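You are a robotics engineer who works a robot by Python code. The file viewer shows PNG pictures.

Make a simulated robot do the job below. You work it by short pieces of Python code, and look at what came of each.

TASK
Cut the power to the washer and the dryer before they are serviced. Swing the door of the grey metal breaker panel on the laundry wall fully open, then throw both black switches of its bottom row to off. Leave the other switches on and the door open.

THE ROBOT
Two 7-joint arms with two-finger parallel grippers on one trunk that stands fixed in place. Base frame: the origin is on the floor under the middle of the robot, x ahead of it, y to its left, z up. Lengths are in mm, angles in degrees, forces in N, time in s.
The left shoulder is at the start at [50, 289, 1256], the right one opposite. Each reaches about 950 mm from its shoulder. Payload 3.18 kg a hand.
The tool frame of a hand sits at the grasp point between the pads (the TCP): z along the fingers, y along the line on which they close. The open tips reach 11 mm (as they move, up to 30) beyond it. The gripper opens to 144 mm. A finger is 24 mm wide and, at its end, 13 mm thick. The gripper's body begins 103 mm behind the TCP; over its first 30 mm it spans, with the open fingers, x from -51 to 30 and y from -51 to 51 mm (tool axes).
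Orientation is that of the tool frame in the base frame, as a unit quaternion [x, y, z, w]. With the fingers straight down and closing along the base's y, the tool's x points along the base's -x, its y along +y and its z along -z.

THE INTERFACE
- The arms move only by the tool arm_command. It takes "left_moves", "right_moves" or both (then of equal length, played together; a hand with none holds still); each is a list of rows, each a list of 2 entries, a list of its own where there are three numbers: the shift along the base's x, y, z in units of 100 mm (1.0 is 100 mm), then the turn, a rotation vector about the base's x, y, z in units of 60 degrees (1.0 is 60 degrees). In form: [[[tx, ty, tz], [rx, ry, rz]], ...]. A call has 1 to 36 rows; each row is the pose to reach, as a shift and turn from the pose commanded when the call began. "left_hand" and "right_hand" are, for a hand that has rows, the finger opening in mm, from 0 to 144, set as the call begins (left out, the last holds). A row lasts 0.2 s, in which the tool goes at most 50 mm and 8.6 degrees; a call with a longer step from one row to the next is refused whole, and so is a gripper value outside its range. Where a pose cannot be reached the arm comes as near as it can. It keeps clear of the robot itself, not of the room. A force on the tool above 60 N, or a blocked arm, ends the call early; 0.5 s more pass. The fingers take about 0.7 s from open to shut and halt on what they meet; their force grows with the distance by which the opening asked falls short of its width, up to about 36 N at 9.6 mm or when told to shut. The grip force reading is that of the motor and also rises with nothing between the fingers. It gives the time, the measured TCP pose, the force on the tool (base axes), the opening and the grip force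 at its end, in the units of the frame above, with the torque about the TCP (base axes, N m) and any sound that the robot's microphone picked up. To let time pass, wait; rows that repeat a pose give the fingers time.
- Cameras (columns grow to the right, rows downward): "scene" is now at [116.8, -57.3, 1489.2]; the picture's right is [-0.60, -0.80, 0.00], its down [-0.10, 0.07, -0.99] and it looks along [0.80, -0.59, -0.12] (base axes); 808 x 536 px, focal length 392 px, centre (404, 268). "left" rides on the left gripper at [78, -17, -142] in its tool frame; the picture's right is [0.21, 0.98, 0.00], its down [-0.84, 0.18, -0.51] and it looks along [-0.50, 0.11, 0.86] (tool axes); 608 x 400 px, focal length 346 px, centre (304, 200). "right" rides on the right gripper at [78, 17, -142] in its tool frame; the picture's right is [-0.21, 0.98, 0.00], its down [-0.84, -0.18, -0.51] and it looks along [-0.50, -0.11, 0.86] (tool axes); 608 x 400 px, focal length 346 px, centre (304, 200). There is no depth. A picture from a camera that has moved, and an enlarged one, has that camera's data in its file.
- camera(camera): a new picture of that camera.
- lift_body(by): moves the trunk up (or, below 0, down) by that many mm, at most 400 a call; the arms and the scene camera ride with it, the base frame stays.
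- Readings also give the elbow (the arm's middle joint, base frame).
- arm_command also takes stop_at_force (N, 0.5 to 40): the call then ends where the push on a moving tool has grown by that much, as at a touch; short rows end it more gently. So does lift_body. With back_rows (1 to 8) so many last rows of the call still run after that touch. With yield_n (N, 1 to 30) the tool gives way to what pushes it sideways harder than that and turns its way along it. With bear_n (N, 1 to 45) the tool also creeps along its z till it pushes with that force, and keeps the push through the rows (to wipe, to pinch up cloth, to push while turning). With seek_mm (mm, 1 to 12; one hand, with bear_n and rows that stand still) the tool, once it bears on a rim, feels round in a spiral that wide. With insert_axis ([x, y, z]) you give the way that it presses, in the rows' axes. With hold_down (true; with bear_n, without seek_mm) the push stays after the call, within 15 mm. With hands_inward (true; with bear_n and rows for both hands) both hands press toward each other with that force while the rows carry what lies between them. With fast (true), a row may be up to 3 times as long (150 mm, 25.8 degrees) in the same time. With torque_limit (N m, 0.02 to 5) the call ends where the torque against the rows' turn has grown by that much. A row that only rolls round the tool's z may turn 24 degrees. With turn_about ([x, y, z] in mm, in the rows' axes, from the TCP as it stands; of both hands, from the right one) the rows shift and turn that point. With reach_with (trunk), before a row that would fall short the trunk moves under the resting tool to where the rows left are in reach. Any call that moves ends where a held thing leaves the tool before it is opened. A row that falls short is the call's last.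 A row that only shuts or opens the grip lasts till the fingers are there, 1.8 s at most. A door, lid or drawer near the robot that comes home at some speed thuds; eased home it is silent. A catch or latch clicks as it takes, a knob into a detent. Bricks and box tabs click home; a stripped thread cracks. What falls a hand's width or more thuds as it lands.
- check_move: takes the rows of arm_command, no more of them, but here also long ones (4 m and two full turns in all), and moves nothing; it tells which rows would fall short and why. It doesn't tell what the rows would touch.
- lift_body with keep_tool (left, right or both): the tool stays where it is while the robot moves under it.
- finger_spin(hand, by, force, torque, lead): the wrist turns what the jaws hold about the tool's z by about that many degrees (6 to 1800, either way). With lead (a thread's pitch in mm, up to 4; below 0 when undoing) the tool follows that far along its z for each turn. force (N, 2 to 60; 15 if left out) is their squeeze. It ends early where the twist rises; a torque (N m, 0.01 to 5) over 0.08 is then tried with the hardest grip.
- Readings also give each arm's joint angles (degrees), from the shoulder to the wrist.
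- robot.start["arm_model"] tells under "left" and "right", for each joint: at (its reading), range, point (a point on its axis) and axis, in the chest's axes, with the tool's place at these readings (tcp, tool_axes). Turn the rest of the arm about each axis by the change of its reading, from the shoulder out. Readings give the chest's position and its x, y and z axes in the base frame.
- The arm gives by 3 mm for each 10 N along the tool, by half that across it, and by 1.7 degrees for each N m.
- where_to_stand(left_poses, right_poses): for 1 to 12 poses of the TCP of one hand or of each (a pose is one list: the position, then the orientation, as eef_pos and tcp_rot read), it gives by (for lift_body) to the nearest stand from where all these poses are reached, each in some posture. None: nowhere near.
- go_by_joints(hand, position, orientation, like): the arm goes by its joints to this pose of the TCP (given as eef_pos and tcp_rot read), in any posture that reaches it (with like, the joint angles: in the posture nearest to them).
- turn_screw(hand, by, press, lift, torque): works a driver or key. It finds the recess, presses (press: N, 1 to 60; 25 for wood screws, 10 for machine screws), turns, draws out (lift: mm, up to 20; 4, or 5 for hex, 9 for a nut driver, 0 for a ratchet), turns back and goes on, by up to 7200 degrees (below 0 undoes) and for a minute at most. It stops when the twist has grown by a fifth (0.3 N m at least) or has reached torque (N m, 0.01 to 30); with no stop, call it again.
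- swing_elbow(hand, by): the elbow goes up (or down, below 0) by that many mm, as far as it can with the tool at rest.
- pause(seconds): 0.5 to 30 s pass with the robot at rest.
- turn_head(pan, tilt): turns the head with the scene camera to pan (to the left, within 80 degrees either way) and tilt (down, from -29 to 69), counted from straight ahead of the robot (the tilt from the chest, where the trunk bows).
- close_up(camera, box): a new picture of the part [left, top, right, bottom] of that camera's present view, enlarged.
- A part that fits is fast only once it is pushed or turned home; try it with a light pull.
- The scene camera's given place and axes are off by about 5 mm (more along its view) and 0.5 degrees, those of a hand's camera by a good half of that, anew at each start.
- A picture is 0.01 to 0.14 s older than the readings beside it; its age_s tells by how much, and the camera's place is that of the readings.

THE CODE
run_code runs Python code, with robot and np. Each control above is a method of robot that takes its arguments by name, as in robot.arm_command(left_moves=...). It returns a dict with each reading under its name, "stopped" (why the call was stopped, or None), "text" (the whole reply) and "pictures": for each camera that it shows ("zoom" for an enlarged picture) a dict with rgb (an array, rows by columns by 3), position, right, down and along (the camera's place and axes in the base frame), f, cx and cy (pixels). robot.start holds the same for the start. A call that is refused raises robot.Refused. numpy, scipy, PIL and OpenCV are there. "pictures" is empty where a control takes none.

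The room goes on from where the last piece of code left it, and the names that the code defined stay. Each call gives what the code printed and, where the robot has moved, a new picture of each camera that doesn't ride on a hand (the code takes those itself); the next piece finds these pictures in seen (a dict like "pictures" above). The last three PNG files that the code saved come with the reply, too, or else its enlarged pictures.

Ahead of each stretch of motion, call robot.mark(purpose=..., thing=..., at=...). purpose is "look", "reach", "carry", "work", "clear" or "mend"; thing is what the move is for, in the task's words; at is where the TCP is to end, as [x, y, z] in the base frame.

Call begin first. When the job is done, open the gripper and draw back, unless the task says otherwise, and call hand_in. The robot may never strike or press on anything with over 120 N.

Request:
begin()

```text
The code runs in /workdir/runs/start0.
time: 0.0
left_eef_pos: [336.3, -62.5, 1464.8]
left_tcp_rot: [-0.001, 1.0, -0.001, 0.0]
left_ft_force: [-1.2, 0.1, -0.5]
left_moment: [0.0, -0.01, -0.01]
left_opening: 143.9
left_grasp_force: 0.0
left_joint angles: [151.8, -6.0, -97.0, 56.6, -86.2, 143.9, -166.0]
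left_elbow: [222.7, 218.0, 1571.0]
right_eef_pos: [332.1, -469.0, 1464.4]
right_tcp_rot: [0.001, 1.0, 0.0, -0.001]
right_ft_force: [0.2, -0.6, 0.0]
right_moment: [-0.02, -0.03, 0.03]
right_opening: 144.0
right_grasp_force: 0.2
right_joint angles: [8.1, 143.1, 17.1, 82.3, -98.9, 152.1, 126.1]
right_elbow: [39.4, -502.8, 1552.9]
trunk travel left (down, up): [-335.0, 34.0]
chest position: [30.3, -0.5, 1256.4]
chest axes: [[1.0, 0.0, 0.0002], [0.0, 1.0, 0.0], [-0.0002, 0.0, 1.0]]
head pan, tilt: [-36.7, 7.0]
at 0 s; pictures: scene
```

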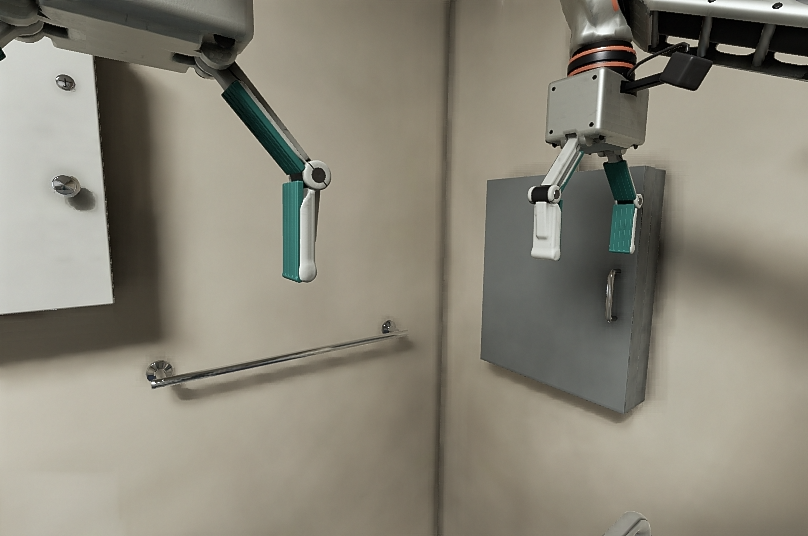

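```python
import json
from PIL import Image
s=robot.start
print(s.keys())
print(json.dumps(s['arm_model'],default=lambda o:o.tolist() if hasattr(o,'tolist') else str(o)))
for k,v in s['pictures'].items():
    print(k,{a:b for a,b in v.items() if a!='rgb'})
S0=s['pictures']['scene']
R0=robot.camera(camera='right')['pictures']['right']
L0=robot.camera(camera='left')['pictures']['left']
print({a:b for a,b in R0.items() if a!='rgb'})
print({a:b for a,b in L0.items() if a!='rgb'})
Image.fromarray(R0['rgb']).save('r0.png');Image.fromarray(L0['rgb']).save('l0.png')
Z0=robot.close_up(camera='scene',box=[440,140,740,440])['pictures']['zoom']
print({a:b for a,b in Z0.items() if a!='rgb'},Z0['rgb'].shape)
Image.fromarray(Z0['rgb']).save('z0.png')
```

```text
dict_keys(['stopped', 'text', 'time', 'left_eef_pos', 'left_tcp_rot', 'left_ft_force', 'left_moment', 'left_opening', 'left_grasp_force', 'left_joint angles', 'left_elbow', 'right_eef_pos', 'right_tcp_rot', 'right_ft_force', 'right_moment', 'right_opening', 'right_grasp_force', 'right_joint angles', 'right_elbow', 'trunk travel left (down, up)', 'chest position', 'chest axes', 'head pan, tilt', 'pictures', 'arm_model'])
{"left": {"at": [151.84, -6.03, -97.02, 56.63, -86.18, 143.9, -166.04], "range": [[-66.0, 170.0], [-23.0, 147.0], [-147.0, 147.0], [2.0, 144.0], [-164.0, 164.0], [-164.0, 164.0], [-172.0, 172.0]], "point": [[20.0, 215.6, 0.0], [20.0, 288.6, 0.0], [71.3, 277.1, 95.7], [192.7, 219.4, 314.5], [236.9, 138.8, 378.4], [307.1, -62.7, 460.0], [307.1, -62.8, 405.0]], "axis": [[0.0, -1.0, 0.0], [-0.8817, 0.0, 0.4719], [-0.4693, 0.1051, -0.8768], [0.8811, 0.1216, -0.457], [-0.307, 0.8821, -0.3572], [0.208, 0.8414, 0.4988], [-0.0002, 0.0017, 1.0]], "slides": [false, false, false, false, false, false, false], "tcp": [307.1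, -63.1, 209.0], "tool_axes": [[-1.0, -0.001, -0.0002], [-0.001, 1.0, -0.0017], [0.0002, -0.0017, -1.0]]}, "right": {"at": [8.11, 143.09, 17.11, 82.33, -98.93, 152.13, 126.06], "range": [[-66.0, 170.0], [-23.0, 147.0], [-147.0, 147.0], [2.0, 144.0], [-164.0, 164.0], [-164.0, 164.0], [-172.0, 172.0]], "point": [[20.0, -215.7, 0.0], [20.0, -288.6, 0.0], [7.7, -354.2, 86.4], [7.7, -499.9, 297.8], [97.0, -503.0, 365.4], [302.1, -468.1, 459.7], [302.1, -468.1, 404.7]], "axis": [[0.0, -1.0, 0.0], [-0.99, 0.0, -0.1411], [-0.1128, -0.6006, 0.7915], [-0.3722, 0.7642, 0.5268], [0.898, 0.1529, 0.4126], [0.7, 0.5098, -0.5001], [-0.0001, 0.0003, -1.0]], "slides": [false, false, false, false, false, false, false], "tcp": [302.1, -468.0, 208.7], "tool_axes": [[-1.0, 0.0001, 0.0001], [0.0001, 1.0, 0.0003], [-0.0001, 0.0003, -1.0]]}}
scene {'position': array([ 116.8,  -57.3, 1489.2]), 'right': array([-0.5976, -0.8018,  0.    ]), 'down': array([-0.0982,  0.0732, -0.9925]), 'along': array([ 0.7957, -0.5931, -0.1225]), 'f': 391.7, 'cx': 404.0, 'cy': 268.0, 'age_s': 0.035}
right {'position': array([ 253.9, -451.1, 1606. ]), 'right': array([2.098e-01, 9.778e-01, 9.000e-04]), 'down': array([ 0.8421, -0.1811,  0.5079]), 'along': array([ 0.4968, -0.1058, -0.8614]), 'f': 345.9, 'cx': 304.0, 'cy': 200.0, 'age_s': 0.044}
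left {'position': array([ 259.4,  -80.4, 1606.2]), 'right': array([-0.2096,  0.9778, -0.0021]), 'down': array([0.842 , 0.1815, 0.508 ]), 'along': array([ 0.4972,  0.1047, -0.8613]), 'f': 345.9, 'cx': 304.0, 'cy': 200.0, 'age_s': 0.042}
{'position': array([ 253.9, -451.1, 1606. ]), 'right': array([2.098e-01, 9.778e-01, 9.000e-04]), 'down': array([ 0.8421, -0.1811,  0.5079]), 'along': array([ 0.4968, -0.1058, -0.8614]), 'f': 345.9, 'cx': 304.0, 'cy': 200.0, 'age_s': 0.044}
{'position': array([ 259.4,  -80.4, 1606.2]), 'right': array([-0.2096,  0.9778, -0.0021]), 'down': array([0.842 , 0.1815, 0.508 ]), 'along': array([ 0.4972,  0.1047, -0.8613]), 'f': 345.9, 'cx': 304.0, 'cy': 200.0, 'age_s': 0.042}
{'position': array([ 116.8,  -57.3, 1489.2]), 'right': array([-0.5976, -0.8018,  0.    ]), 'down': array([-0.0982,  0.0732, -0.9925]), 'along': array([ 0.7957, -0.5931, -0.1225]), 'f': 699.8, 'cx': 86.2, 'cy': 228.7, 'age_s': 0.035} (536, 808, 3)
at 0 s; pictures: r0.png, l0.png, z0.png
```

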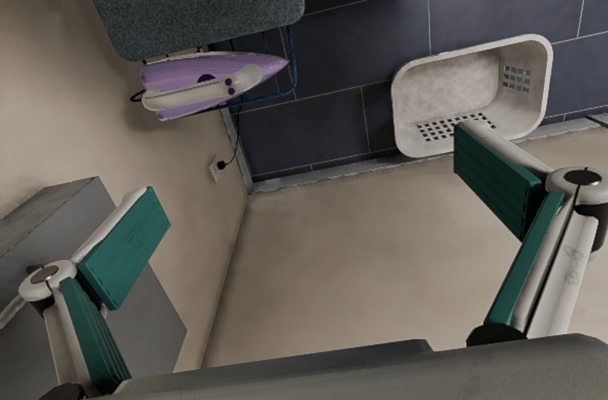

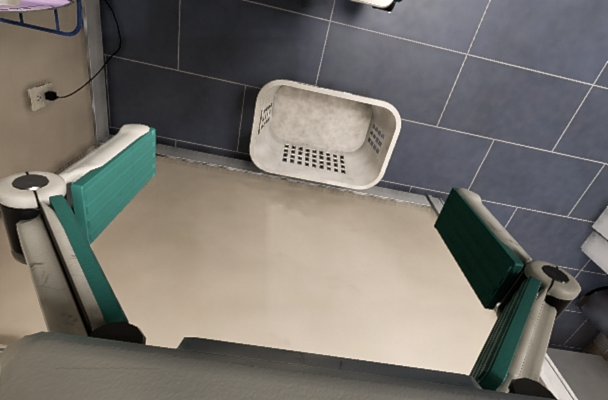

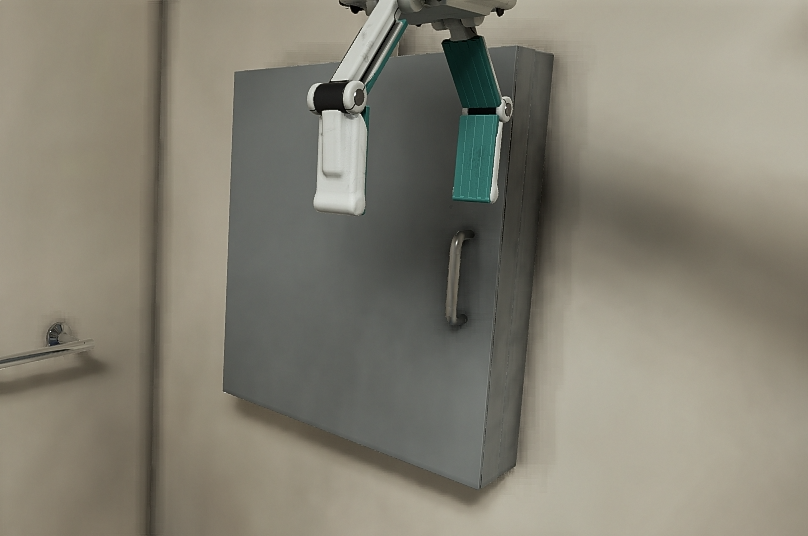

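```python
from scipy.spatial.transform import Rotation as Rot
np.set_printoptions(precision=2,suppress=True)
def ray(P,u,v):
    d=P['along']+P['right']*(u-P['cx'])/P['f']+P['down']*(v-P['cy'])/P['f']
    return np.array(P['position'],float),d/np.linalg.norm(d)
def tri(*rs):
    A=np.zeros((3,3));b=np.zeros(3)
    for o,d in rs:
        M=np.eye(3)-np.outer(d,d);A+=M;b+=M@o
    p=np.linalg.solve(A,b)
    return p,[float(np.linalg.norm(np.cross(p-o,d))) for o,d in rs]
def proj(P,p):
    q=np.array(p,float)-P['position'];z=q@P['along']
    return np.array([P['cx']+P['f']*(q@P['right'])/z,P['cy']+P['f']*(q@P['down'])/z])
def hit(r,ax,val):
    o,d=r;return o+d*(val-o[ax])/d[ax]
print(tri(ray(Z0,480,489),ray(R0,98,177)))
print(tri(ray(Z0,223,391),ray(R0,187,331)))
ZR=robot.close_up(camera='right',box=[0,160,360,400])['pictures']['zoom']
Image.fromarray(ZR['rgb']).save('zr.png')
ZH=robot.close_up(camera='scene',box=[550,250,685,340])['pictures']['zoom']
Image.fromarray(ZH['rgb']).save('zh.png')
ZR2=robot.close_up(camera='right',box=[0,270,120,350])['pictures']['zoom']
Image.fromarray(ZR2['rgb']).save('zr2.png')
```

```text
(array([ 427.39, -813.82, 1123.91]), [3.6653519820704443, 3.665351982070324])
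(array([ 792.66, -814.69, 1124.11]), [1.9567955981964447, 1.9567955981964762])
at 0 s; pictures: zr.png, zh.png, zr2.png
```

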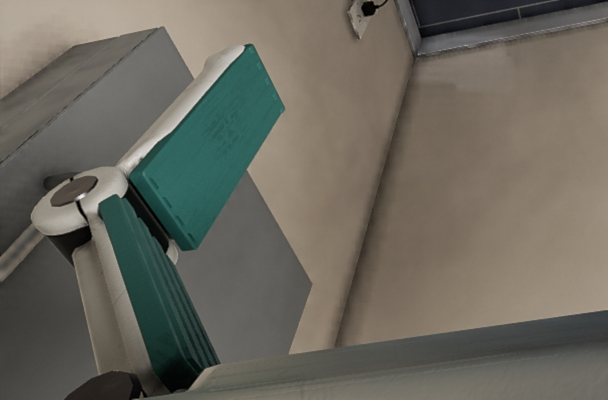

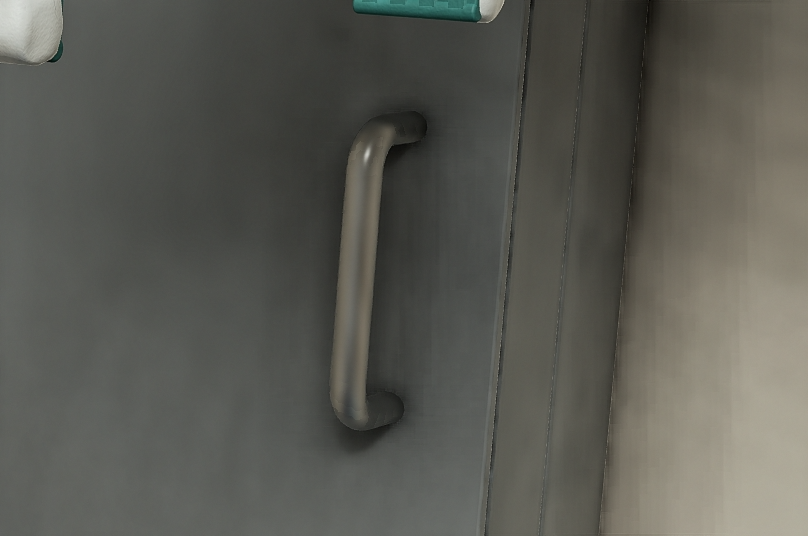

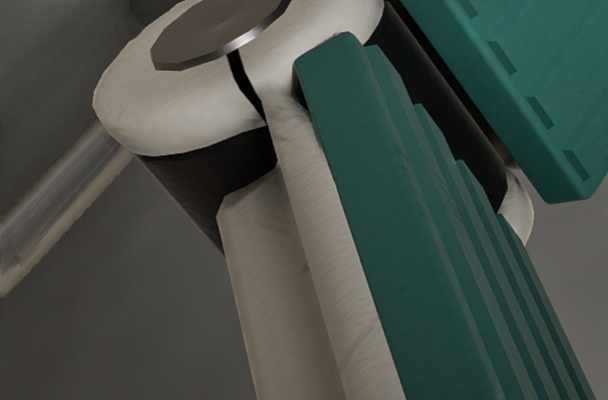

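```python
print(tri(ray(Z0,480,489),ray(ZR,164,26)))
print(tri(ray(Z0,223,391),ray(ZR,313,285)))
print('back corner',tri(ray(Z0,516,466),ray(ZR,74,45)))
for n,uv in dict(ft=(235,72),fb=(223,391),nb=(480,489),nt=(517,46)).items(): print(n,hit(ray(Z0,*uv),1,-814))
for n,uv in dict(topfoot=(413,127),botfoot=(390,408)).items(): print(n,hit(ray(ZH,*uv),1,-814))
x=hit(ray(ZH,413,127),1,-814)[0]
for n,uv in dict(top=(367,160),bot=(349,400)).items(): print(n,hit(ray(ZH,*uv),0,x))
print('wall',hit(ray(Z0,516,466),0,427),hit(ray(Z0,553,55),0,427))
for y in(-890,-900,-910):print('corner',hit(ray(S0,443,300),1,y),hit(ray(R0,250,195),2,0))
print('towel',hit(ray(S0,386,327),0,1050),hit(ray(S0,160,372),0,1050))
print(proj(R0,[x,-780,1300]),proj(R0,[x,-780,1380]))
```

```text
(array([ 425.28, -810.42, 1125.65]), [4.308835804471537, 4.308835804471423])
(array([ 790.69, -811.94, 1125.56]), [1.518836005696502, 1.5188360056965222])
back corner (array([ 427.52, -905.91, 1122.76]), [5.23852568460383, 5.238525684604011])
ft [ 786.81 -814.   1585.96]
fb [ 794.24 -814.   1125.04]
nb [ 431.43 -814.   1123.4 ]
nt [ 427.1  -814.   1582.69]
topfoot [ 458.87 -814.   1393.26]
botfoot [ 460.08 -814.   1302.62]
top [ 458.87 -785.44 1385.29]
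bot [ 458.87 -783.97 1310.02]
wall [ 427.   -889.53 1129.03] [ 427.   -900.88 1580.36]
corner [1025.94 -890.   1235.02] [1089.12 -923.97    0.  ]
corner [1036.86 -900.   1231.97] [1089.12 -923.97    0.  ]
corner [1047.78 -910.   1228.92] [1089.12 -923.97    0.  ]
towel [1050.   -686.72 1175.2 ] [1050.   -117.94 1173.73]
[ 62.98 266.34] [ 12.92 322.56]
at 0 s; pictures: none, as the robot has not moved
```

```python
AM=s['arm_model']['right']
def fk(q,chest=None):
    chest=np.array(s['chest position']) if chest is None else np.array(chest)
    pts=np.array(AM['point'],float);ax=np.array(AM['axis'],float)
    tcp=np.array(AM['tcp'],float);T=np.array(AM['tool_axes'],float).T
    for i in range(7):
        R=Rot.from_rotvec(ax[i]/np.linalg.norm(ax[i])*np.radians(q[i]-AM['at'][i])).as_matrix()
        c=pts[i].copy()
        pts[i+1:]=(pts[i+1:]-c)@R.T+c;ax[i+1:]=ax[i+1:]@R.T
        tcp=R@(tcp-c)+c;T=R@T
    return tcp+chest,T,pts+chest
def ori(yaw,pitch=0,up=True,roll=0):
    y,p=np.radians([yaw,pitch])
    z=np.array([np.cos(y)*np.cos(p),np.sin(y)*np.cos(p),-np.sin(p)])
    x=np.array([0,0,1.])-z*z[2];x/=np.linalg.norm(x)
    if not up:x=-x
    return Rot.from_matrix(np.c_[x,np.cross(z,x),z])*Rot.from_rotvec([0,0,np.radians(roll)])
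def row(p0,r0,p,r):
    return [list(map(float,(np.array(p)-p0)/100)),list(map(float,np.degrees((r*r0.inv()).as_rotvec())/60))]
p0=np.array(s['right_eef_pos']);r0=Rot.from_quat(s['right_tcp_rot'])
for up in(False,True):
    poses=[([420,-680,1348],ori(-70,0,up)),([455,-773,1348],ori(-70,0,up)),([520,-620,1348],ori(-85,0,up)),([620,-520,1348],ori(-105,0,up)),([520,-470,1348],ori(-50,0,up)),([570,-570,1348],ori(-5,0,up)),([860,-540,1348],ori(-18,0,up)),([600,-800,1230],ori(-80,0,up))]
    print(up,np.degrees((poses[0][1]*r0.inv()).magnitude()))
    print(robot.check_move(right_moves=[row(p0,r0,*a) for a in poses])['text'])
from scipy.optimize import least_squares
lo,hi=np.array(AM['range']).T
def ik(p,r,q0,w=0.02,chest=None):
    def f(q):
        t,T,_=fk(q,chest)
        return np.r_[t-p,np.degrees((Rot.from_matrix(T)*r.inv()).as_rotvec())*4,w*(q-q0)]
    o=least_squares(f,np.clip(q0,lo+.1,hi-.1),bounds=(lo,hi));return o.x,np.linalg.norm(o.fun[:6])
from scipy.spatial.transform import Slerp
for up in(False,True):
    poses=[([420,-680,1348],ori(-70,0,up)),([455,-773,1348],ori(-70,0,up)),([520,-620,1348],ori(-85,0,up)),([620,-520,1348],ori(-105,0,up)),([520,-470,1348],ori(-50,0,up)),([570,-570,1348],ori(-5,0,up)),([860,-540,1348],ori(-18,0,up)),([600,-800,1230],ori(-80,0,up))]
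    q=np.array(s['right_joint angles']);pp,rr=p0,r0
    print('up',up)
    for p,r in poses:
        sl=Slerp([0,1],Rot.concatenate([rr,r]))
        for t in np.linspace(0,1,9)[1:]:
            q,e=ik(pp+(np.array(p)-pp)*t,sl(t),q)
        pp,rr=np.array(p),r
        print(p,q.round(),round(e,1),fk(q)[2][3].round())
```

```text
False 109.23196978508489
right hand would fall short: row 1, 2, 3, 4, 5, 6, 7, 8 (row 1: joint 5, 7 at its end (1 is at the shoulder); short by 114.0 mm and 49.0 degrees; another posture of the arm reaches the last pose; with reach_with the robot looks for a place from which the rows are in reach)
True 132.1668899541311
right hand would fall short: row 1, 2, 3, 4, 5, 6, 7, 8 (row 1: joint 2, 5 at its end (1 is at the shoulder); short by 11.0 mm and 6.0 degrees; another posture of the arm reaches the last pose; with reach_with the robot looks for a place from which the rows are in reach)
up False
[420, -680, 1348] [ 162.  126. -105.  134. -164.   89.  172.] 159.2 [  -2. -601. 1074.]
[455, -773, 1348] [ 170.  123. -116.  117. -164.   75.  172.] 144.6 [  33. -610. 1083.]
[520, -620, 1348] [ -35.  147.   36.   63. -164.  152.  172.] 224.0 [ 253. -472. 1500.]
[620, -520, 1348] [ -40.  147.   45.   64. -164.  153.  172.] 259.6 [ 271. -469. 1485.]
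[520, -470, 1348] [ -66.  101.  116.  128. -164.  128.  172.] 189.2 [ 130. -642. 1307.]
[570, -570, 1348] [  22.   47.   30.  124. -158.   79.  168.] 0.0 [ 165. -567. 1049.]
[860, -540, 1348] [  65.   34.  -13.   67. -164.   45.  172.] 45.2 [ 341. -488. 1157.]
[600, -800, 1230] [  81.  -11.   81.   82. -140.  -14.   66.] 0.0 [ 410. -250. 1204.]
up True
[420, -680, 1348] [   3.  147.  -14.  131. -164.  101.   96.] 17.4 [  65. -494. 1559.]
[455, -773, 1348] [  -4.  147.  -23.  117. -164.   84.  106.] 11.5 [ 100. -498. 1552.]
[520, -620, 1348] [ -25.  147.   13.  108. -164.  127.   78.] 23.3 [ 206. -482. 1525.]
[620, -520, 1348] [ -39.  147.   35.   89. -164.  137.   65.] 121.6 [ 270. -472. 1483.]
[520, -470, 1348] [ -12.  147.   21.  135. -164.  113.   89.] 21.5 [ 145. -478. 1554.]
[570, -570, 1348] [ 161.  106. -134.  124. -150.   49.   28.] 0.0 [  46. -646. 1176.]
[860, -540, 1348] [ 129.   39. -144.   69. -164.   36.   97.] 17.0 [ 295. -506. 1420.]
[600, -800, 1230] [ 120.   46. -147.   61. -164.   99.   75.] 66.1 [ 294. -538. 1367.]
at 0 s; pictures: scene
```

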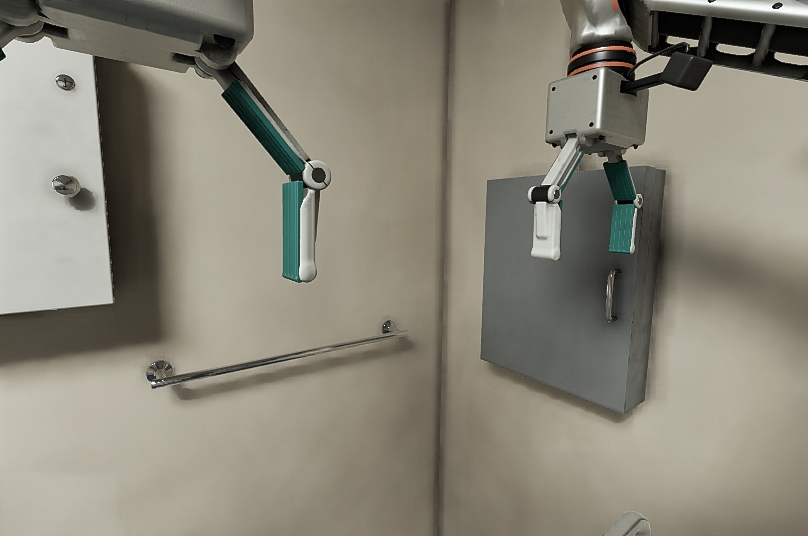

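```python
import time
PT=np.array(AM['point'],float);AX=np.array(AM['axis'],float);AX/=np.linalg.norm(AX,axis=1)[:,None]
AT=np.array(AM['at']);TC=np.array(AM['tcp'],float);TT=Rot.from_matrix(np.array(AM['tool_axes'],float).T).as_matrix()
CH=np.array(s['chest position'])
def rod(a,t):
    K=np.array([[0,-a[2],a[1]],[a[2],0,-a[0]],[-a[1],a[0],0]]);return np.eye(3)+np.sin(t)*K+(1-np.cos(t))*K@K
def fk(q,chest=None):
    R=np.eye(3);t=(CH if chest is None else np.array(chest,float)).copy();P=[];A=[]
    for i in range(7):
        P.append(R@PT[i]+t);A.append(R@AX[i])
        Ri=rod(AX[i],np.radians(q[i]-AT[i]));t=t+R@(PT[i]-Ri@PT[i]);R=R@Ri
    return R@TC+t,R@TT,np.array(P),np.array(A)
def ik(p,r,q0,n=40,chest=None):
    q=np.array(q0,float);M=r.as_matrix()
    for k in range(n):
        t,T,P,A=fk(q,chest)
        e=np.r_[p-t,230*Rot.from_matrix(M@T.T).as_rotvec()]
        if np.linalg.norm(e)<.3:break
        J=np.r_[np.cross(A,t-P).T,230*A.T]
        for _ in range(2):
            dq=np.degrees(J.T@np.linalg.solve(J@J.T+100*np.eye(6),e))
            bad=((q<=lo)&(dq<0))|((q>=hi)&(dq>0))
            if not bad.any():break
            J[:,bad]=0
        dq*=min(1,20/np.abs(dq).max());q=np.clip(q+dq,lo,hi)
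    return q,np.linalg.norm(e)
def track(q,poses,n=6):
    out=[];pp,rr=np.array(poses[0][0],float),poses[0][1]
    for p,r in poses[1:]:
        rv=(r*rr.inv()).as_rotvec()
        for t in np.linspace(0,1,n+1)[1:]:
            q,e=ik(pp+(np.array(p)-pp)*t,Rot.from_rotvec(rv*t)*rr,q,12);out.append(np.r_[q,e])
        pp,rr=np.array(p,float),r
    return np.array(out)
q0=np.array(s['right_joint angles']);rng=np.random.default_rng(0)
res=[]
t0=time.time()
for up in(True,False):
    poses=[([420,-680,1348],ori(-70,0,up)),([455,-773,1348],ori(-70,0,up)),([510,-640,1348],ori(-82,0,up)),([625,-515,1348],ori(-105,0,up)),([520,-470,1348],ori(-50,0,up)),([570,-570,1348],ori(-5,0,up)),([860,-540,1348],ori(-18,0,up)),([600,-800,1230],ori(-75,0,up))]
    sols=[]
    for k in range(150):
        q,e=ik(np.array(poses[0][0]),poses[0][1],rng.uniform(lo,hi))
        if e<1 and all(np.abs(q-x).max()>18 for x in sols):sols.append(q)
    for q in sols:
        o=track(q,poses)
        path=np.array([fk(q0+(q-q0)*t)[0] for t in np.linspace(0,1,15)])
        d=path[-1]-path[0];d/=np.linalg.norm(d)
        dev=np.linalg.norm(np.cross(path-path[0],d),axis=1).max()
        res.append((up,q,o))
        print(up,q.round(),'elb',fk(q)[2][3].round(),'maxdq',np.abs(q-q0).max().round(),'err',o[:,7].max().round(),'marg',np.minimum(o[:,:7]-lo,hi-o[:,:7]).min().round(),'dev',dev.round(),'miny',path[:,1].min().round())
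print(time.time()-t0)
```

```text
True [  50.   -1.   32.  133.  -22.  -84. -172.] elb [ 347. -298. 1044.] maxdq 298.0 err 0.0 marg 0.0 dev 214.0 miny -708.0
True [  27.   56.    9.  133.   34. -141.  -88.] elb [ 169. -595. 1095.] maxdq 293.0 err 0.0 marg 5.0 dev 255.0 miny -690.0
True [ 68. -22.  50. 133. 120.  58. -54.] elb [ 380. -178. 1146.] maxdq 219.0 err 0.0 marg 0.0 dev 346.0 miny -777.0
True [   4.  137.  -13.  133.   76. -115.  -18.] elb [  61. -542. 1519.] maxdq 267.0 err 148.0 marg 0.0 dev 292.0 miny -680.0
True [163.  -4. 146. 133.  64. -65.   3.] elb [ 179. -279. 1598.] maxdq 217.0 err 109.0 marg 0.0 dev 755.0 miny -809.0
True [ 165.   89. -147.  133.  124.  152.   13.] elb [  81. -653. 1269.] maxdq 223.0 err 87.0 marg 0.0 dev 324.0 miny -764.0
True [ 68. -21.  50. 133. -29. -58. 157.] elb [ 380. -179. 1144.] maxdq 210.0 err 196.0 marg 0.0 dev 248.0 miny -735.0
True [  31.   43.   13.  133.   17. -130. -109.] elb [ 211. -544. 1050.] maxdq 282.0 err 0.0 marg 5.0 dev 244.0 miny -692.0
True [ 23.  74.   3. 133. 110. 152.  -6.] elb [ 117. -640. 1179.] maxdq 209.0 err 0.0 marg 0.0 dev 238.0 miny -706.0
True [ -60.   90.   78.  133.   70. -152.  -41.] elb [  82. -653. 1267.] maxdq 304.0 err 92.0 marg 0.0 dev 346.0 miny -680.0
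True [ 33.  38.  15. 133. 103. 125. -25.] elb [ 230. -518. 1036.] maxdq 202.0 err 0.0 marg 0.0 dev 252.0 miny -726.0
True [  9. 121.  -8. 133. 163. 130.  62.] elb [  52. -602. 1445.] maxdq 262.0 err 220.0 marg 0.0 dev 228.0 miny -680.0
True [ 48.   3.  30. 133. 108.  88. -38.] elb [ 337. -324. 1033.] maxdq 207.0 err 0.0 marg 0.0 dev 281.0 miny -743.0
True [ 151.   90. -134.  133.   70. -152.  -40.] elb [  81. -653. 1268.] maxdq 304.0 err 77.0 marg 0.0 dev 159.0 miny -765.0
True [ 63.  90. -45. 133. 123. 152.  12.] elb [  82. -653. 1265.] maxdq 222.0 err 0.0 marg 0.0 dev 272.0 miny -722.0
True [  24.   68.    5.  133.   49. -149.  -68.] elb [ 133. -628. 1149.] maxdq 301.0 err 0.0 marg 0.0 dev 264.0 miny -689.0
True [149. -20. 132. 133.  51. -47.  19.] elb [ 246. -186. 1547.] maxdq 199.0 err 109.0 marg 0.0 dev 659.0 miny -823.0
True [ 165.   -2.  147.  133. -152.   67.  145.] elb [ 172. -290. 1601.] maxdq 157.0 err 161.0 marg 0.0 dev 569.0 miny -851.0
True [  10.   93.    6.  133.   72. -151.  -38.] elb [  77. -652. 1284.] maxdq 303.0 err 148.0 marg 0.0 dev 283.0 miny -681.0
True [-66.  90.  84. 133. 123. 152.  13.] elb [  82. -653. 1267.] maxdq 222.0 err 220.0 marg 0.0 dev 172.0 miny -680.0
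True [ 40.  89. -22. 133. 122. 152.  11.] elb [  83. -653. 1263.] maxdq 221.0 err 0.0 marg 0.0 dev 251.0 miny -707.0
True [  41.   89.  -22.  133.   70. -152.  -41.] elb [  83. -653. 1262.] maxdq 304.0 err 0.0 marg 0.0 dev 253.0 miny -698.0
True [ 113.   90.  -96.  133.   70. -152.  -41.] elb [  82. -653. 1267.] maxdq 304.0 err 77.0 marg 0.0 dev 192.0 miny -752.0
True [ 93.  90. -75. 133. 123. 152.  12.] elb [  82. -653. 1266.] maxdq 222.0 err 87.0 marg 0.0 dev 296.0 miny -740.0
True [ 151.  -19.  133.  133. -152.   48.  172.] elb [ 239. -194. 1554.] maxdq 162.0 err 161.0 marg 0.0 dev 498.0 miny -866.0
True [  38.   23.   20.  133.   -4. -110. -139.] elb [ 277. -443. 1015.] maxdq 265.0 err 0.0 marg 0.0 dev 225.0 miny -697.0
True [  -7.   91.   24.  133.   70. -152.  -40.] elb [  81. -653. 1271.] maxdq 304.0 err 148.0 marg 0.0 dev 300.0 miny -680.0
True [  87.   90.  -69.  133.   70. -152.  -41.] elb [  82. -653. 1266.] maxdq 304.0 err 0.0 marg 0.0 dev 214.0 miny -736.0
False [  45.   89.  -27.  133.  123.  152. -168.] elb [  83. -653. 1263.] maxdq 294.0 err 113.0 marg 0.0 dev 255.0 miny -710.0
False [ 159.  -11.  141.  133.   60.  -58. -172.] elb [ 204. -242. 1584.] maxdq 298.0 err 156.0 marg 0.0 dev 722.0 miny -815.0
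False [ 158.   90. -140.  133.  124.  152. -167.] elb [  81. -653. 1269.] maxdq 293.0 err 87.0 marg 0.0 dev 323.0 miny -764.0
False [ 146.  -23.  128.  133. -155.   43.    2.] elb [ 261. -169. 1530.] maxdq 166.0 err 159.0 marg 0.0 dev 471.0 miny -867.0
False [ 70. -23.  52. 133. 121.  56. 124.] elb [ 381. -171. 1156.] maxdq 220.0 err 0.0 marg 0.0 dev 352.0 miny -780.0
False [ 51.  -2.  33. 133. -23. -83.   7.] elb [ 349. -295. 1046.] maxdq 235.0 err 0.0 marg 0.0 dev 214.0 miny -708.0
False [ 105.   90.  -87.  133.   70. -152.  139.] elb [  82. -653. 1267.] maxdq 304.0 err 38.0 marg 0.0 dev 199.0 miny -748.0
False [ 24.  72.   4. 133. 109. 151. 172.] elb [ 124. -636. 1167.] maxdq 207.0 err 0.0 marg 0.0 dev 238.0 miny -707.0
False [ 45.   8.  27. 133. 107.  94. 144.] elb [ 323. -356. 1022.] maxdq 206.0 err 0.0 marg 0.0 dev 274.0 miny -739.0
False [ -39.   90.   56.  133.   70. -152.  139.] elb [  81. -653. 1268.] maxdq 304.0 err 91.0 marg 0.0 dev 329.0 miny -680.0
False [  34.   89.  -15.  133.   70. -152.  138.] elb [  84. -653. 1261.] maxdq 304.0 err 0.0 marg 0.0 dev 260.0 miny -692.0
False [   9.  122.   -8.  133.  164.  129. -116.] elb [  52. -599. 1450.] maxdq 263.0 err 220.0 marg 0.0 dev 228.0 miny -680.0
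False [   8.  124.   -9.  133.   77. -128.  158.] elb [  52. -593. 1459.] maxdq 280.0 err 91.0 marg 0.0 dev 288.0 miny -680.0
False [ 67. -20.  49. 133. -29. -59. -21.] elb [ 380. -184. 1138.] maxdq 212.0 err 0.0 marg 0.0 dev 245.0 miny -733.0
False [ 164.   89. -147.  133.   70. -152.  140.] elb [  81. -653. 1269.] maxdq 304.0 err 38.0 marg 0.0 dev 147.0 miny -766.0
False [  38.   24.   20.  133.   -4. -111.   42.] elb [ 276. -445. 1016.] maxdq 263.0 err 0.0 marg 5.0 dev 225.0 miny -697.0
False [  86.   90.  -68.  133.  123.  152. -168.] elb [  82. -653. 1266.] maxdq 294.0 err 113.0 marg 0.0 dev 291.0 miny -737.0
False [ -63.   90.   81.  133.  123.  152. -167.] elb [  82. -653. 1267.] maxdq 293.0 err 220.0 marg 0.0 dev 174.0 miny -680.0
False [  30.   47.   11.  133.   22. -134.   77.] elb [ 198. -561. 1062.] maxdq 286.0 err 0.0 marg 5.0 dev 247.0 miny -691.0
False [  25.   67.    5.  133.   48. -149.  110.] elb [ 136. -626. 1144.] maxdq 301.0 err 0.0 marg 0.0 dev 263.0 miny -689.0
False [  56.   90.  -37.  133.   70. -152.  139.] elb [  83. -653. 1264.] maxdq 304.0 err 0.0 marg 0.0 dev 240.0 miny -710.0
False [ 31.  44.  13. 133. 103. 131. 157.] elb [ 209. -546. 1051.] maxdq 202.0 err 0.0 marg 0.0 dev 249.0 miny -723.0
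False [  -9.   91.   26.  133.  124.  152. -167.] elb [  81. -653. 1270.] maxdq 293.0 err 220.0 marg 0.0 dev 211.0 miny -687.0
False [   1.  147.  -16.  133.   75. -105.  165.] elb [  74. -495. 1557.] maxdq 257.0 err 91.0 marg 0.0 dev 295.0 miny -680.0
False [ -10.   91.   28.  133.   70. -152.  140.] elb [  81. -653. 1270.] maxdq 304.0 err 91.0 marg 0.0 dev 303.0 miny -680.0
False [ -66.   90.   84.  133.   70. -152.  139.] elb [  82. -653. 1267.] maxdq 304.0 err 91.0 marg 0.0 dev 351.0 miny -680.0
False [   9.   92.    8.  133.   71. -151.  141.] elb [  78. -653. 1277.] maxdq 303.0 err 91.0 marg 0.0 dev 284.0 miny -681.0
False [  66.   90.  -48.  133.  123.  152. -168.] elb [  82. -653. 1265.] maxdq 294.0 err 113.0 marg 0.0 dev 275.0 miny -725.0
False [  79.   90.  -61.  133.   70. -152.  139.] elb [  82. -653. 1266.] maxdq 304.0 err 0.0 marg 0.0 dev 220.0 miny -729.0
False [ 107.   90.  -89.  133.  123.  152. -168.] elb [  82. -653. 1267.] maxdq 294.0 err 113.0 marg 0.0 dev 305.0 miny -747.0
False [  11.   92.    5.  133.  126.  151. -164.] elb [  77. -653. 1279.] maxdq 290.0 err 113.0 marg 0.0 dev 227.0 miny -693.0
4.873309850692749
at 0 s; pictures: none, as the robot has not moved
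```

```python
for pit in(15,25,35):
    poses=[([420,-680,1348+100*np.tan(np.radians(pit))],ori(-70,pit)),([455,-773,1348],ori(-70,pit)),([510,-640,1348],ori(-78,pit)),([600,-530,1348],ori(-95,pit)),([520,-470,1348],ori(-50,pit)),([560,-570,1348],ori(-5,pit)),([700,-500,1348],ori(-10,pit)),([860,-540,1348],ori(-18,pit)),([600,-600,1300],ori(-50,pit)),([600,-800,1230],ori(-70,pit))]
    print(pit,robot.check_move(right_moves=[row(p0,r0,*a) for a in poses])['text'])
    o=track(q0,[(p0,r0)]+poses)
    print(o[5::6].round())
for q in([33,38,15,133,103,125,-25],[31,43,13,133,17,-130,-109]):
    q=np.array(q,float)
    for t in np.linspace(0,1,11):
        a,T,P,A=fk(q0+(q-q0)*t);print(a.round(),T[:,2],P[3].round(),P[5].round())
```

```text
15 right hand would fall short: row 4, 5 (row 4: joint 2, 5 at its end (1 is at the shoulder); short by 67.0 mm and 8.0 degrees; another posture of the arm reaches the last pose; with reach_with the robot looks for a place from which the rows are in reach)
[[  14.  130.   -4.  125. -162.  112.   66.    0.]
 [  11.  124.  -11.  113. -164.   97.   69.    0.]
 [ -16.  141.   13.  110. -155.  116.   77.    0.]
 [ -39.  147.   40.   90. -164.  142.   62.  135.]
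 [ -18.  134.   36.  130. -164.  123.   70.    0.]
 [  16.   72.   27.  120. -144.   82.    2.    0.]
 [  70.   63.  -38.  106. -164.   81.   18.    0.]
 [  90.   45.  -61.   65. -164.   62.   23.    0.]
 [ 153.   58. -147.  111. -164.  100.   65.   24.]
 [ 135.   60. -147.   81. -164.   90.   69.   30.]]
25 right hand would fall short: row 4, 5 (row 4: joint 2, 5 at its end (1 is at the shoulder); short by 42.0 mm and 5.0 degrees; another posture of the arm reaches the last pose; with reach_with the robot looks for a place from which the rows are in reach)
[[  15.  131.    1.  117. -146.  108.   58.    0.]
 [  12.  122.   -6.  107. -153.   98.   58.    0.]
 [ -14.  139.   15.  105. -145.  113.   71.    0.]
 [ -42.  147.   46.   82. -164.  146.   55.  125.]
 [ -26.  127.   51.  125. -163.  131.   54.    0.]
 [ -24.   89.   59.  114. -129.   77.    8.    0.]
 [ -38.  116.   55.  100. -133.   61.   38.    0.]
 [ -58.  140.   60.   55. -118.   49.   31.    0.]
 [ -25.  121.   32.  110. -158.   98.   63.    0.]
 [ -39.  118.   29.   84. -160.   89.   68.    0.]]
35 right hand would fall short: row 4 (row 4: joint 2, 5 at its end (1 is at the shoulder); short by 22.0 mm and 3.0 degrees; another posture of the arm reaches the last pose; with reach_with the robot looks for a place from which the rows are in reach)
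[[  13.  132.    6.  106. -135.  111.   47.    0.]
 [   9.  121.    1.   99. -143.  100.   48.    0.]
 [ -14.  137.   18.   99. -136.  112.   64.    0.]
 [ -45.  147.   51.   74. -164.  150.   48.  111.]
 [ -33.  124.   63.  118. -161.  137.   43.    0.]
 [ -39.   95.   75.  107. -126.   89.    1.    0.]
 [ -50.  118.   73.   91. -128.   77.   20.    0.]
 [ -65.  147.   77.   37. -117.   65.    7.    0.]
 [ -36.  117.   51.  104. -155.  107.   47.    0.]
 [ -48.  115.   49.   77. -156.   95.   52.    0.]]
[ 333. -469. 1465.] [ 0.  0. -1.] [  38. -500. 1554.] [ 332. -469. 1716.]
[ 305. -417. 1443.] [-0.09  0.41 -0.91] [  33. -551. 1511.] [ 329. -520. 1671.]
[ 263. -377. 1457.] [-0.26  0.71 -0.65] [  34. -593. 1459.] [ 328. -556. 1620.]
[ 212. -369. 1494.] [-0.47  0.83 -0.3 ] [  41. -624. 1401.] [ 330. -577. 1569.]
[ 163. -402. 1535.] [-0.68  0.73  0.06] [  54. -645. 1340.] [ 334. -585. 1519.]
[ 130. -472. 1561.] [-0.83  0.43  0.34] [  74. -653. 1278.] [ 339. -580. 1474.]
[ 125. -563. 1558.] [-0.87  0.01  0.49] [  99. -649. 1218.] [ 344. -565. 1435.]
[ 157. -652. 1525.] [-0.76 -0.44  0.49] [ 129. -633. 1162.] [ 347. -541. 1403.]
[ 225. -713. 1467.] [-0.48 -0.8   0.36] [ 162. -605. 1111.] [ 346. -512. 1378.]
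[ 318. -726. 1402.] [-0.1  -0.98  0.17] [ 196. -567. 1069.] [ 342. -480. 1360.]
[ 417. -684. 1348.] [ 0.33 -0.94 -0.  ] [ 229. -520. 1036.] [ 334. -447. 1349.]
[ 333. -469. 1465.] [ 0.  0. -1.] [  38. -500. 1554.] [ 332. -469. 1716.]
[ 392. -506. 1428.] [ 0.25  0.05 -0.97] [  34. -549. 1513.] [ 330. -517. 1671.]
[ 465. -498. 1416.] [ 0.53  0.22 -0.82] [  34. -589. 1464.] [ 331. -552. 1621.]
[ 523. -466. 1446.] [ 0.76  0.42 -0.5 ] [  40. -621. 1410.] [ 333. -573. 1570.]
[ 550. -447. 1509.] [ 0.85  0.53 -0.05] [  52. -642. 1352.] [ 337. -580. 1521.]
[ 545. -468. 1577.] [0.81 0.43 0.41] [  70. -652. 1292.] [ 342. -576. 1476.]
[ 520. -529. 1614.] [0.69 0.13 0.71] [  92. -651. 1234.] [ 346. -561. 1436.]
[ 492. -607. 1598.] [ 0.57 -0.27  0.77] [ 118. -639. 1178.] [ 349. -538. 1403.]
[ 469. -669. 1530.] [ 0.48 -0.63  0.61] [ 148. -617. 1128.] [ 348. -510. 1378.]
[ 447. -694. 1435.] [ 0.41 -0.86  0.3 ] [ 179. -584. 1084.] [ 344. -478. 1359.]
[ 420. -682. 1344.] [ 0.34 -0.94 -0.01] [ 211. -542. 1048.] [ 335. -446. 1346.]
at 0 s; pictures: scene
```

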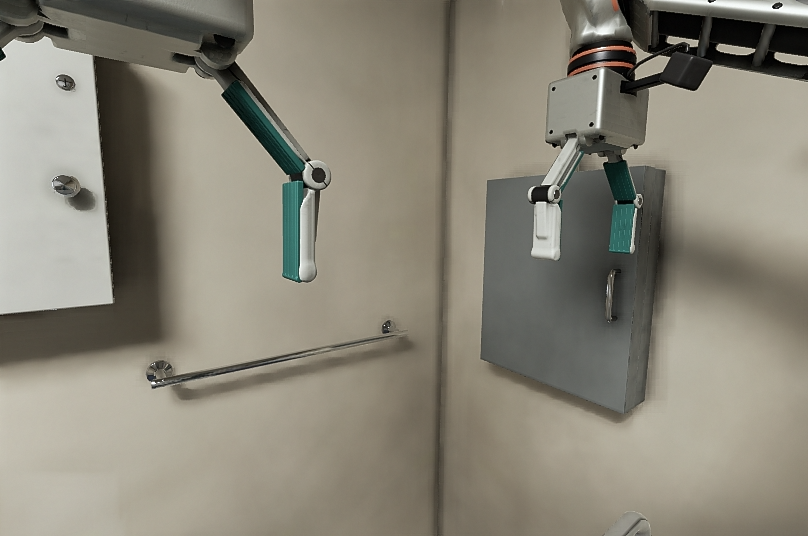

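```python
H=np.array([792.,-820,0]);BAR=np.array([459.,-784,1348])
def Rz(a):return Rot.from_euler('z',a,degrees=True)
def arc(p,th,H_=None):
    h=H if H_ is None else H_
    return h+Rz(-th).apply(np.array(p,float)-h)
def zt(r):return r.as_matrix()[:,2]
for pit in(20,25,30):
  for th1,y1 in((40,-85),(40,-90),(45,-80),(45,-85),(50,-80)):
    r=ori(-72,pit)
    poses=[(BAR-95*zt(r),r),(BAR-15*zt(r),r)]
    for t in np.linspace(0,1,7)[1:]:
        r=ori(-72+(y1+72)*t,pit);poses.append((arc(BAR,th1*t)-15*zt(r),r))
    poses.append((poses[-1][0]+[-30,45,0],ori(y1+12,pit)))
    print(pit,th1,y1,robot.check_move(right_moves=[row(p0,r0,*a) for a in poses])['text'][:170])
```

```text
20 40 -85 every row is in reach
20 40 -90 right hand would fall short: row 8 (row 8: joint 2, 5 at its end (1 is at the shoulder); short by 7.0 mm and 1.0 degrees; another posture of the arm reaches the last pose
20 45 -80 every row is in reach
20 45 -85 right hand would fall short: row 8 (row 8: joint 2, 5 at its end (1 is at the shoulder); short by 10.0 mm and 1.0 degrees; another posture of the arm reaches the last pos
20 50 -80 right hand would fall short: row 8 (row 8: joint 2, 5 at its end (1 is at the shoulder); short by 12.0 mm and 1.0 degrees; another posture of the arm reaches the last pos
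25 40 -85 every row is in reach
25 40 -90 every row is in reach
25 45 -80 every row is in reach
25 45 -85 every row is in reach
25 50 -80 every row is in reach
30 40 -85 every row is in reach
30 40 -90 every row is in reach
30 45 -80 every row is in reach
30 45 -85 every row is in reach
30 50 -80 every row is in reach
at 0 s; pictures: scene
```

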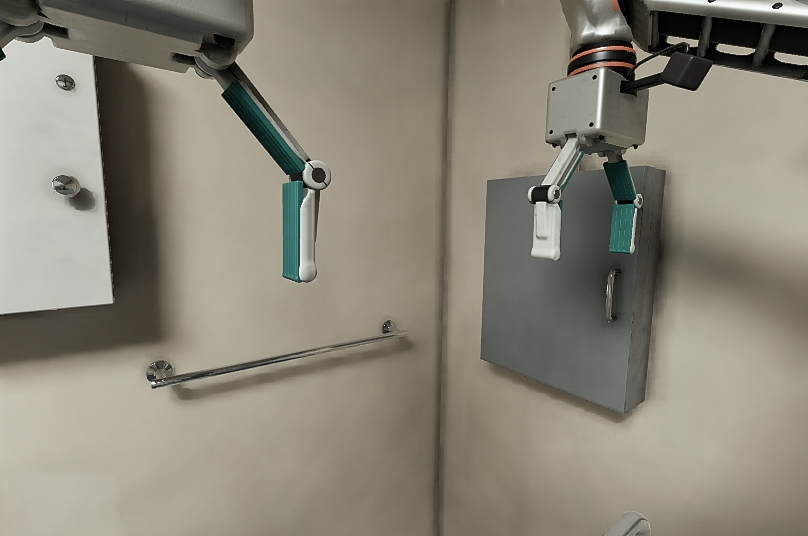

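```python
from scipy.interpolate import PchipInterpolator
from scipy.spatial.transform import RotationSpline
cur=[p0.copy(),r0];last=s
def plan(way,step=35,ang=7,ease=True,start=None):
    st=cur if start is None else start
    ps=np.array([st[0]]+[np.array(w[0],float) for w in way]);rs=[st[1]]+[w[1] for w in way]
    c=np.r_[0,np.cumsum([max(np.linalg.norm(ps[i+1]-ps[i])/step,np.degrees((rs[i+1]*rs[i].inv()).magnitude())/ang,1e-3) for i in range(len(way))])]
    P=PchipInterpolator(c,ps);S=Slerp(c,Rot.concatenate(rs))
    n=int(np.ceil(c[-1]+(1.6 if ease else 0)));w=np.ones(n)
    if ease and n>=4:w[[0,-1]]=.4;w[[1,-2]]=.8
    ts=np.minimum(np.cumsum(w)/w.sum()*c[-1],c[-1])
    return [(P(t),S(t)) for t in ts]
def show(o):
    print({k:o[k] for k in o if k in('stopped','time','right_eef_pos','right_tcp_rot','right_ft_force','right_moment','right_opening','right_grasp_force','right_joint angles','right_elbow','chest position') or 'sound' in k})
def run(poses,hand=None,**kw):
    global last
    rows=[row(cur[0],cur[1],*a) for a in poses]
    if hand is not None:kw['right_hand']=hand
    o=robot.arm_command(right_moves=rows,**kw);last=o
    m=np.array(o['right_eef_pos'])
    if o['stopped'] or 'yield_n' in kw or np.linalg.norm(m-poses[-1][0])>6:cur[:]=[m,Rot.from_quat(o['right_tcp_rot'])]
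    else:cur[:]=[np.array(poses[-1][0]),poses[-1][1]]
    print('\n'.join(l for l in o['text'].split('\n') if not l.startswith(('left','trunk','chest axes'))));return o
def chk(poses):print(len(poses),robot.check_move(right_moves=[row(cur[0],cur[1],*a) for a in poses])['text'])
def pic(cam,name,box=None):
    P=robot.camera(camera=cam)['pictures'][cam] if box is None else robot.close_up(camera=cam,box=[int(b) for b in box])['pictures']['zoom']
    Image.fromarray(P['rgb']).save(name+'.png');return P
rg=ori(-80,25);pre=BAR-85*zt(rg)
pl=plan([(pre,rg)]);t=robot.check_move(right_moves=[row(cur[0],cur[1],*a) for a in pl])['text'];print(len(pl),t,pre)
if t.startswith('every'):
    robot.mark(purpose='reach',thing='handle of the breaker panel door',at=list(map(float,BAR-15*zt(rg))))
    run(pl,hand=40)
    R1=pic('right','r1');print(proj(R1,BAR))
```

```text
18 every row is in reach [ 445.62 -708.13 1383.92]
time: 4.2
right_eef_pos: [444.9, -705.4, 1383.2]
right_tcp_rot: [0.645, -0.543, 0.41, 0.347]
right_ft_force: [0.5, 0.8, 1.0]
right_moment: [-0.03, 0.0, 0.02]
right_opening: 40.0
right_grasp_force: 0.1
right_joint angles: [1.1, 133.9, 4.6, 106.6, -147.3, 111.9, 62.0]
right_elbow: [76.5, -546.7, 1508.7]
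right joints allow a turn about the tool's z of: [120.0, -240.0]
chest position: [29.9, 0.2, 1254.2]
head pan, tilt: [-36.7, 7.0]
[304.23 127.42]
at 4 s; pictures: scene, r1.png
```

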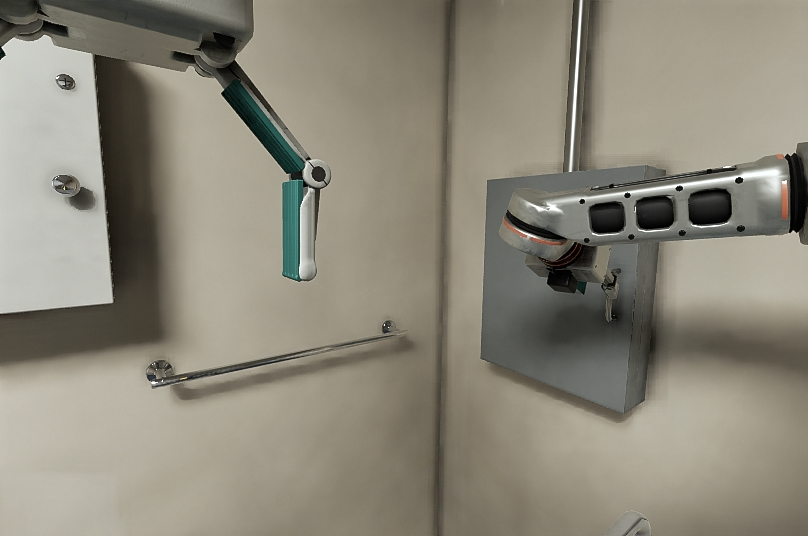

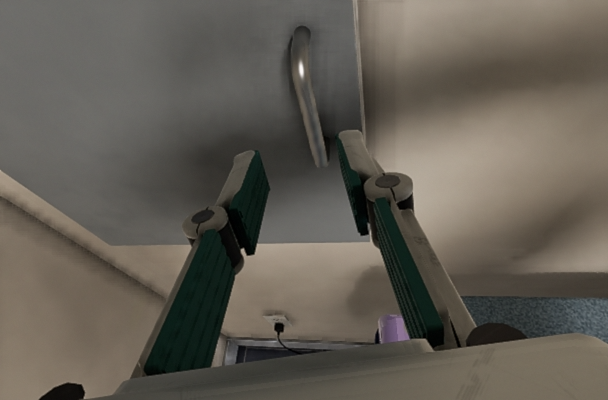

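```python
Z1=pic('right','z1',[180,10,450,190])
print(tri(ray(Z0,480,489),ray(R1,369,241),ray(ZR,164,26)))
print(tri(ray(Z0,223,391),ray(R1,110,245),ray(ZR,313,285)))
print(tri(ray(ZH,413,127),ray(R1,302,33)))
for p in([459,-814,1393],[459,-784,1385],[459,-784,1310],[459,-814,1303]):print(proj(Z1,p))
```

```text
(array([ 423.69, -808.32, 1127.47]), [4.9787055424198, 1.2981116685462635, 3.762842538945409])
(array([ 786.33, -807.63, 1128.17]), [1.7081796567770515, 1.4108891689677014, 2.354064575877637])
(array([ 456.42, -815.18, 1394.61]), [3.0334727661349405, 3.033472766134802])
[259.03  68.32]
[254.4  161.38]
[300.49 339.72]
[308.95 289.62]
at 4 s; pictures: z1.png
```

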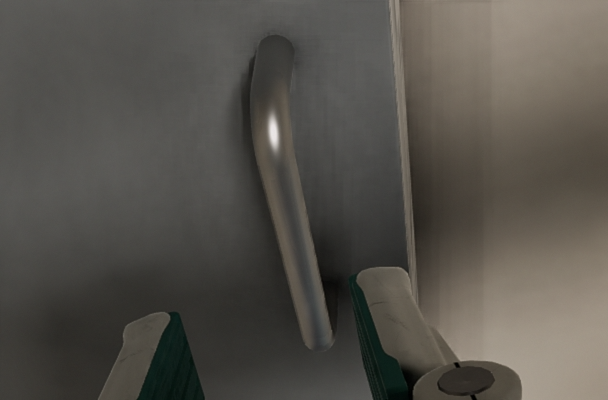

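```python
def adj(P,d):
    Q=dict(P);M=np.c_[P['right'],P['down'],P['along']]
    Q['position']=P['position']+M@d[:3];M2=M@Rot.from_rotvec(np.radians(d[3:6])).as_matrix()
    Q['right'],Q['down'],Q['along']=M2.T;return Q
tcp1=np.array(last['right_eef_pos']);rr1=Rot.from_quat(last['right_tcp_rot'])
def obs(v):
    x0,x1,yf,zb,ztp,hx,hz0,hz1,hy,tipz=v[12:22]
    sc=[(Z0,(480,489),(x0,yf,zb),1),(Z0,(223,391),(x1,yf,zb),1),(Z0,(235,72),(x1,yf,ztp),1),(Z0,(517,46),(x0,yf,ztp),1),(ZH,(413,127),(hx,yf,hz1),3),(ZH,(390,408),(hx,yf,hz0),3)]
    hc=[(ZR,(164,26),(x0,yf,zb),1.5),(ZR,(313,285),(x1,yf,zb),1.5),(R1,(369,241),(x0,yf,zb),1.5),(R1,(110,245),(x1,yf,zb),1),(Z1,(275,52),(hx,yf,hz1),3)]
    r=[]
    for L,d in((sc,v[:6]),(hc,v[6:12])):
        for P,uv,p,sg in L:r+=list((proj(adj(P,d),p)-uv)/sg)
    for P,d,uvs in((ZH,v[:6],[(364,190),(350,370)]),(Z1,v[6:12],[(281,180),(316,320)])):
        for uv in uvs:
            o,dd=ray(adj(P,d),*uv);n=np.cross(dd,[0,0,1]);n/=np.linalg.norm(n);r.append((np.array([hx,hy,0])-o)@n/.6)
    r+=list(v[:12]/np.array([4,4,7,.4,.4,.4,2.5,2.5,4,.3,.3,.3]));r.append(tipz)
    return np.array(r)
o=least_squares(obs,np.r_[np.zeros(12),424,787,-808,1127,1583,455,1303,1394,-780,0]);print(o.x,o.fun,np.sqrt(np.diag(np.linalg.inv(o.jac.T@o.jac))))
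V=o.x
for uv in((178,313),(352,277),(127,325),(405,270)):
    for P in(Z1,adj(Z1,V[6:12])):
        a,d=ray(P,*uv);print(uv,hit((rr1.inv().apply(a-tcp1),rr1.inv().apply(d)),0,12))
```

```text
[  -0.01   -1.7    -5.13   -0.07    0.11   -0.55    0.73    1.51    2.72
    0.04    0.03    0.15  420.63  777.8  -803.97 1133.45 1587.74  450.52
 1310.15 1399.88 -776.21    0.  ] [-0.15  0.24  0.31 -0.12 -0.45  0.42  0.04 -0.31 -0.28 -0.27  0.03  0.
  0.05  0.67 -0.14 -0.57  0.75  0.09 -0.17 -0.45  0.69  0.08  0.09  0.24
  0.36 -1.   -0.   -0.43 -0.73 -0.17  0.27 -1.38  0.29  0.6   0.68  0.12
  0.1   0.49  0.  ] [3.34 3.25 5.6  0.19 0.21 0.15 1.72 1.77 3.33 0.19 0.17 0.19 1.98 5.2
 3.76 5.58 2.9  2.11 3.94 3.2  3.83 1.  ]
(178, 313) [ 12.   -23.78  33.28]
(178, 313) [ 12.   -21.82  27.84]
(352, 277) [12.   19.1  34.19]
(352, 277) [12.   19.31 28.42]
(127, 325) [ 12.   -36.51  32.03]
(127, 325) [ 12.   -34.06  26.73]
(405, 270) [12.   31.46 31.89]
(405, 270) [12.   31.14 26.14]
at 4 s; pictures: none, as the robot has not moved
```

```python
BAR=np.array([450.,-777,1354]);H=np.array([779.,-808,0])
g=BAR-17*zt(rg)
robot.mark(purpose='reach',thing='handle of the breaker panel door',at=list(map(float,g)))
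o=run(plan([(g,rg)],step=22))
if not o['stopped'] and np.linalg.norm(o['right_ft_force'])<6:
    o=run([(g,rg)],hand=0)
R2=pic('right','r2');Z2=pic('right','z2',[200,60,440,220])
```

```text
time: 5.8
right_eef_pos: [446.8, -761.6, 1362.3]
right_tcp_rot: [0.646, -0.542, 0.412, 0.346]
right_ft_force: [0.9, -0.7, -0.3]
right_moment: [0.01, -0.02, -0.03]
right_opening: 40.0
right_grasp_force: 0.0
right_joint angles: [2.0, 129.9, -1.2, 103.0, -148.6, 104.4, 63.4]
right_elbow: [72.9, -569.1, 1490.1]
right joints allow a turn about the tool's z of: [120.0, -250.0]
chest position: [30.0, -1.0, 1256.5]
head pan, tilt: [-36.7, 7.0]
time: 6.5
right_eef_pos: [447.3, -761.8, 1361.3]
right_tcp_rot: [0.645, -0.542, 0.412, 0.346]
right_ft_force: [0.2, 0.0, -0.6]
right_mean force: [-0.02, 0.09, 0.25]
right_moment: [0.03, -0.03, 0.01]
right_opening: 9.8
right_grasp_force: 35.7
right_joint angles: [2.0, 129.9, -1.3, 103.1, -148.8, 104.5, 63.5]
right_elbow: [72.8, -569.8, 1490.7]
right joints allow a turn about the tool's z of: [120.0, -250.0]
chest position: [29.9, -1.1, 1256.5]
head pan, tilt: [-36.7, 7.0]
at 7 s; pictures: scene, r2.png, z2.png
```

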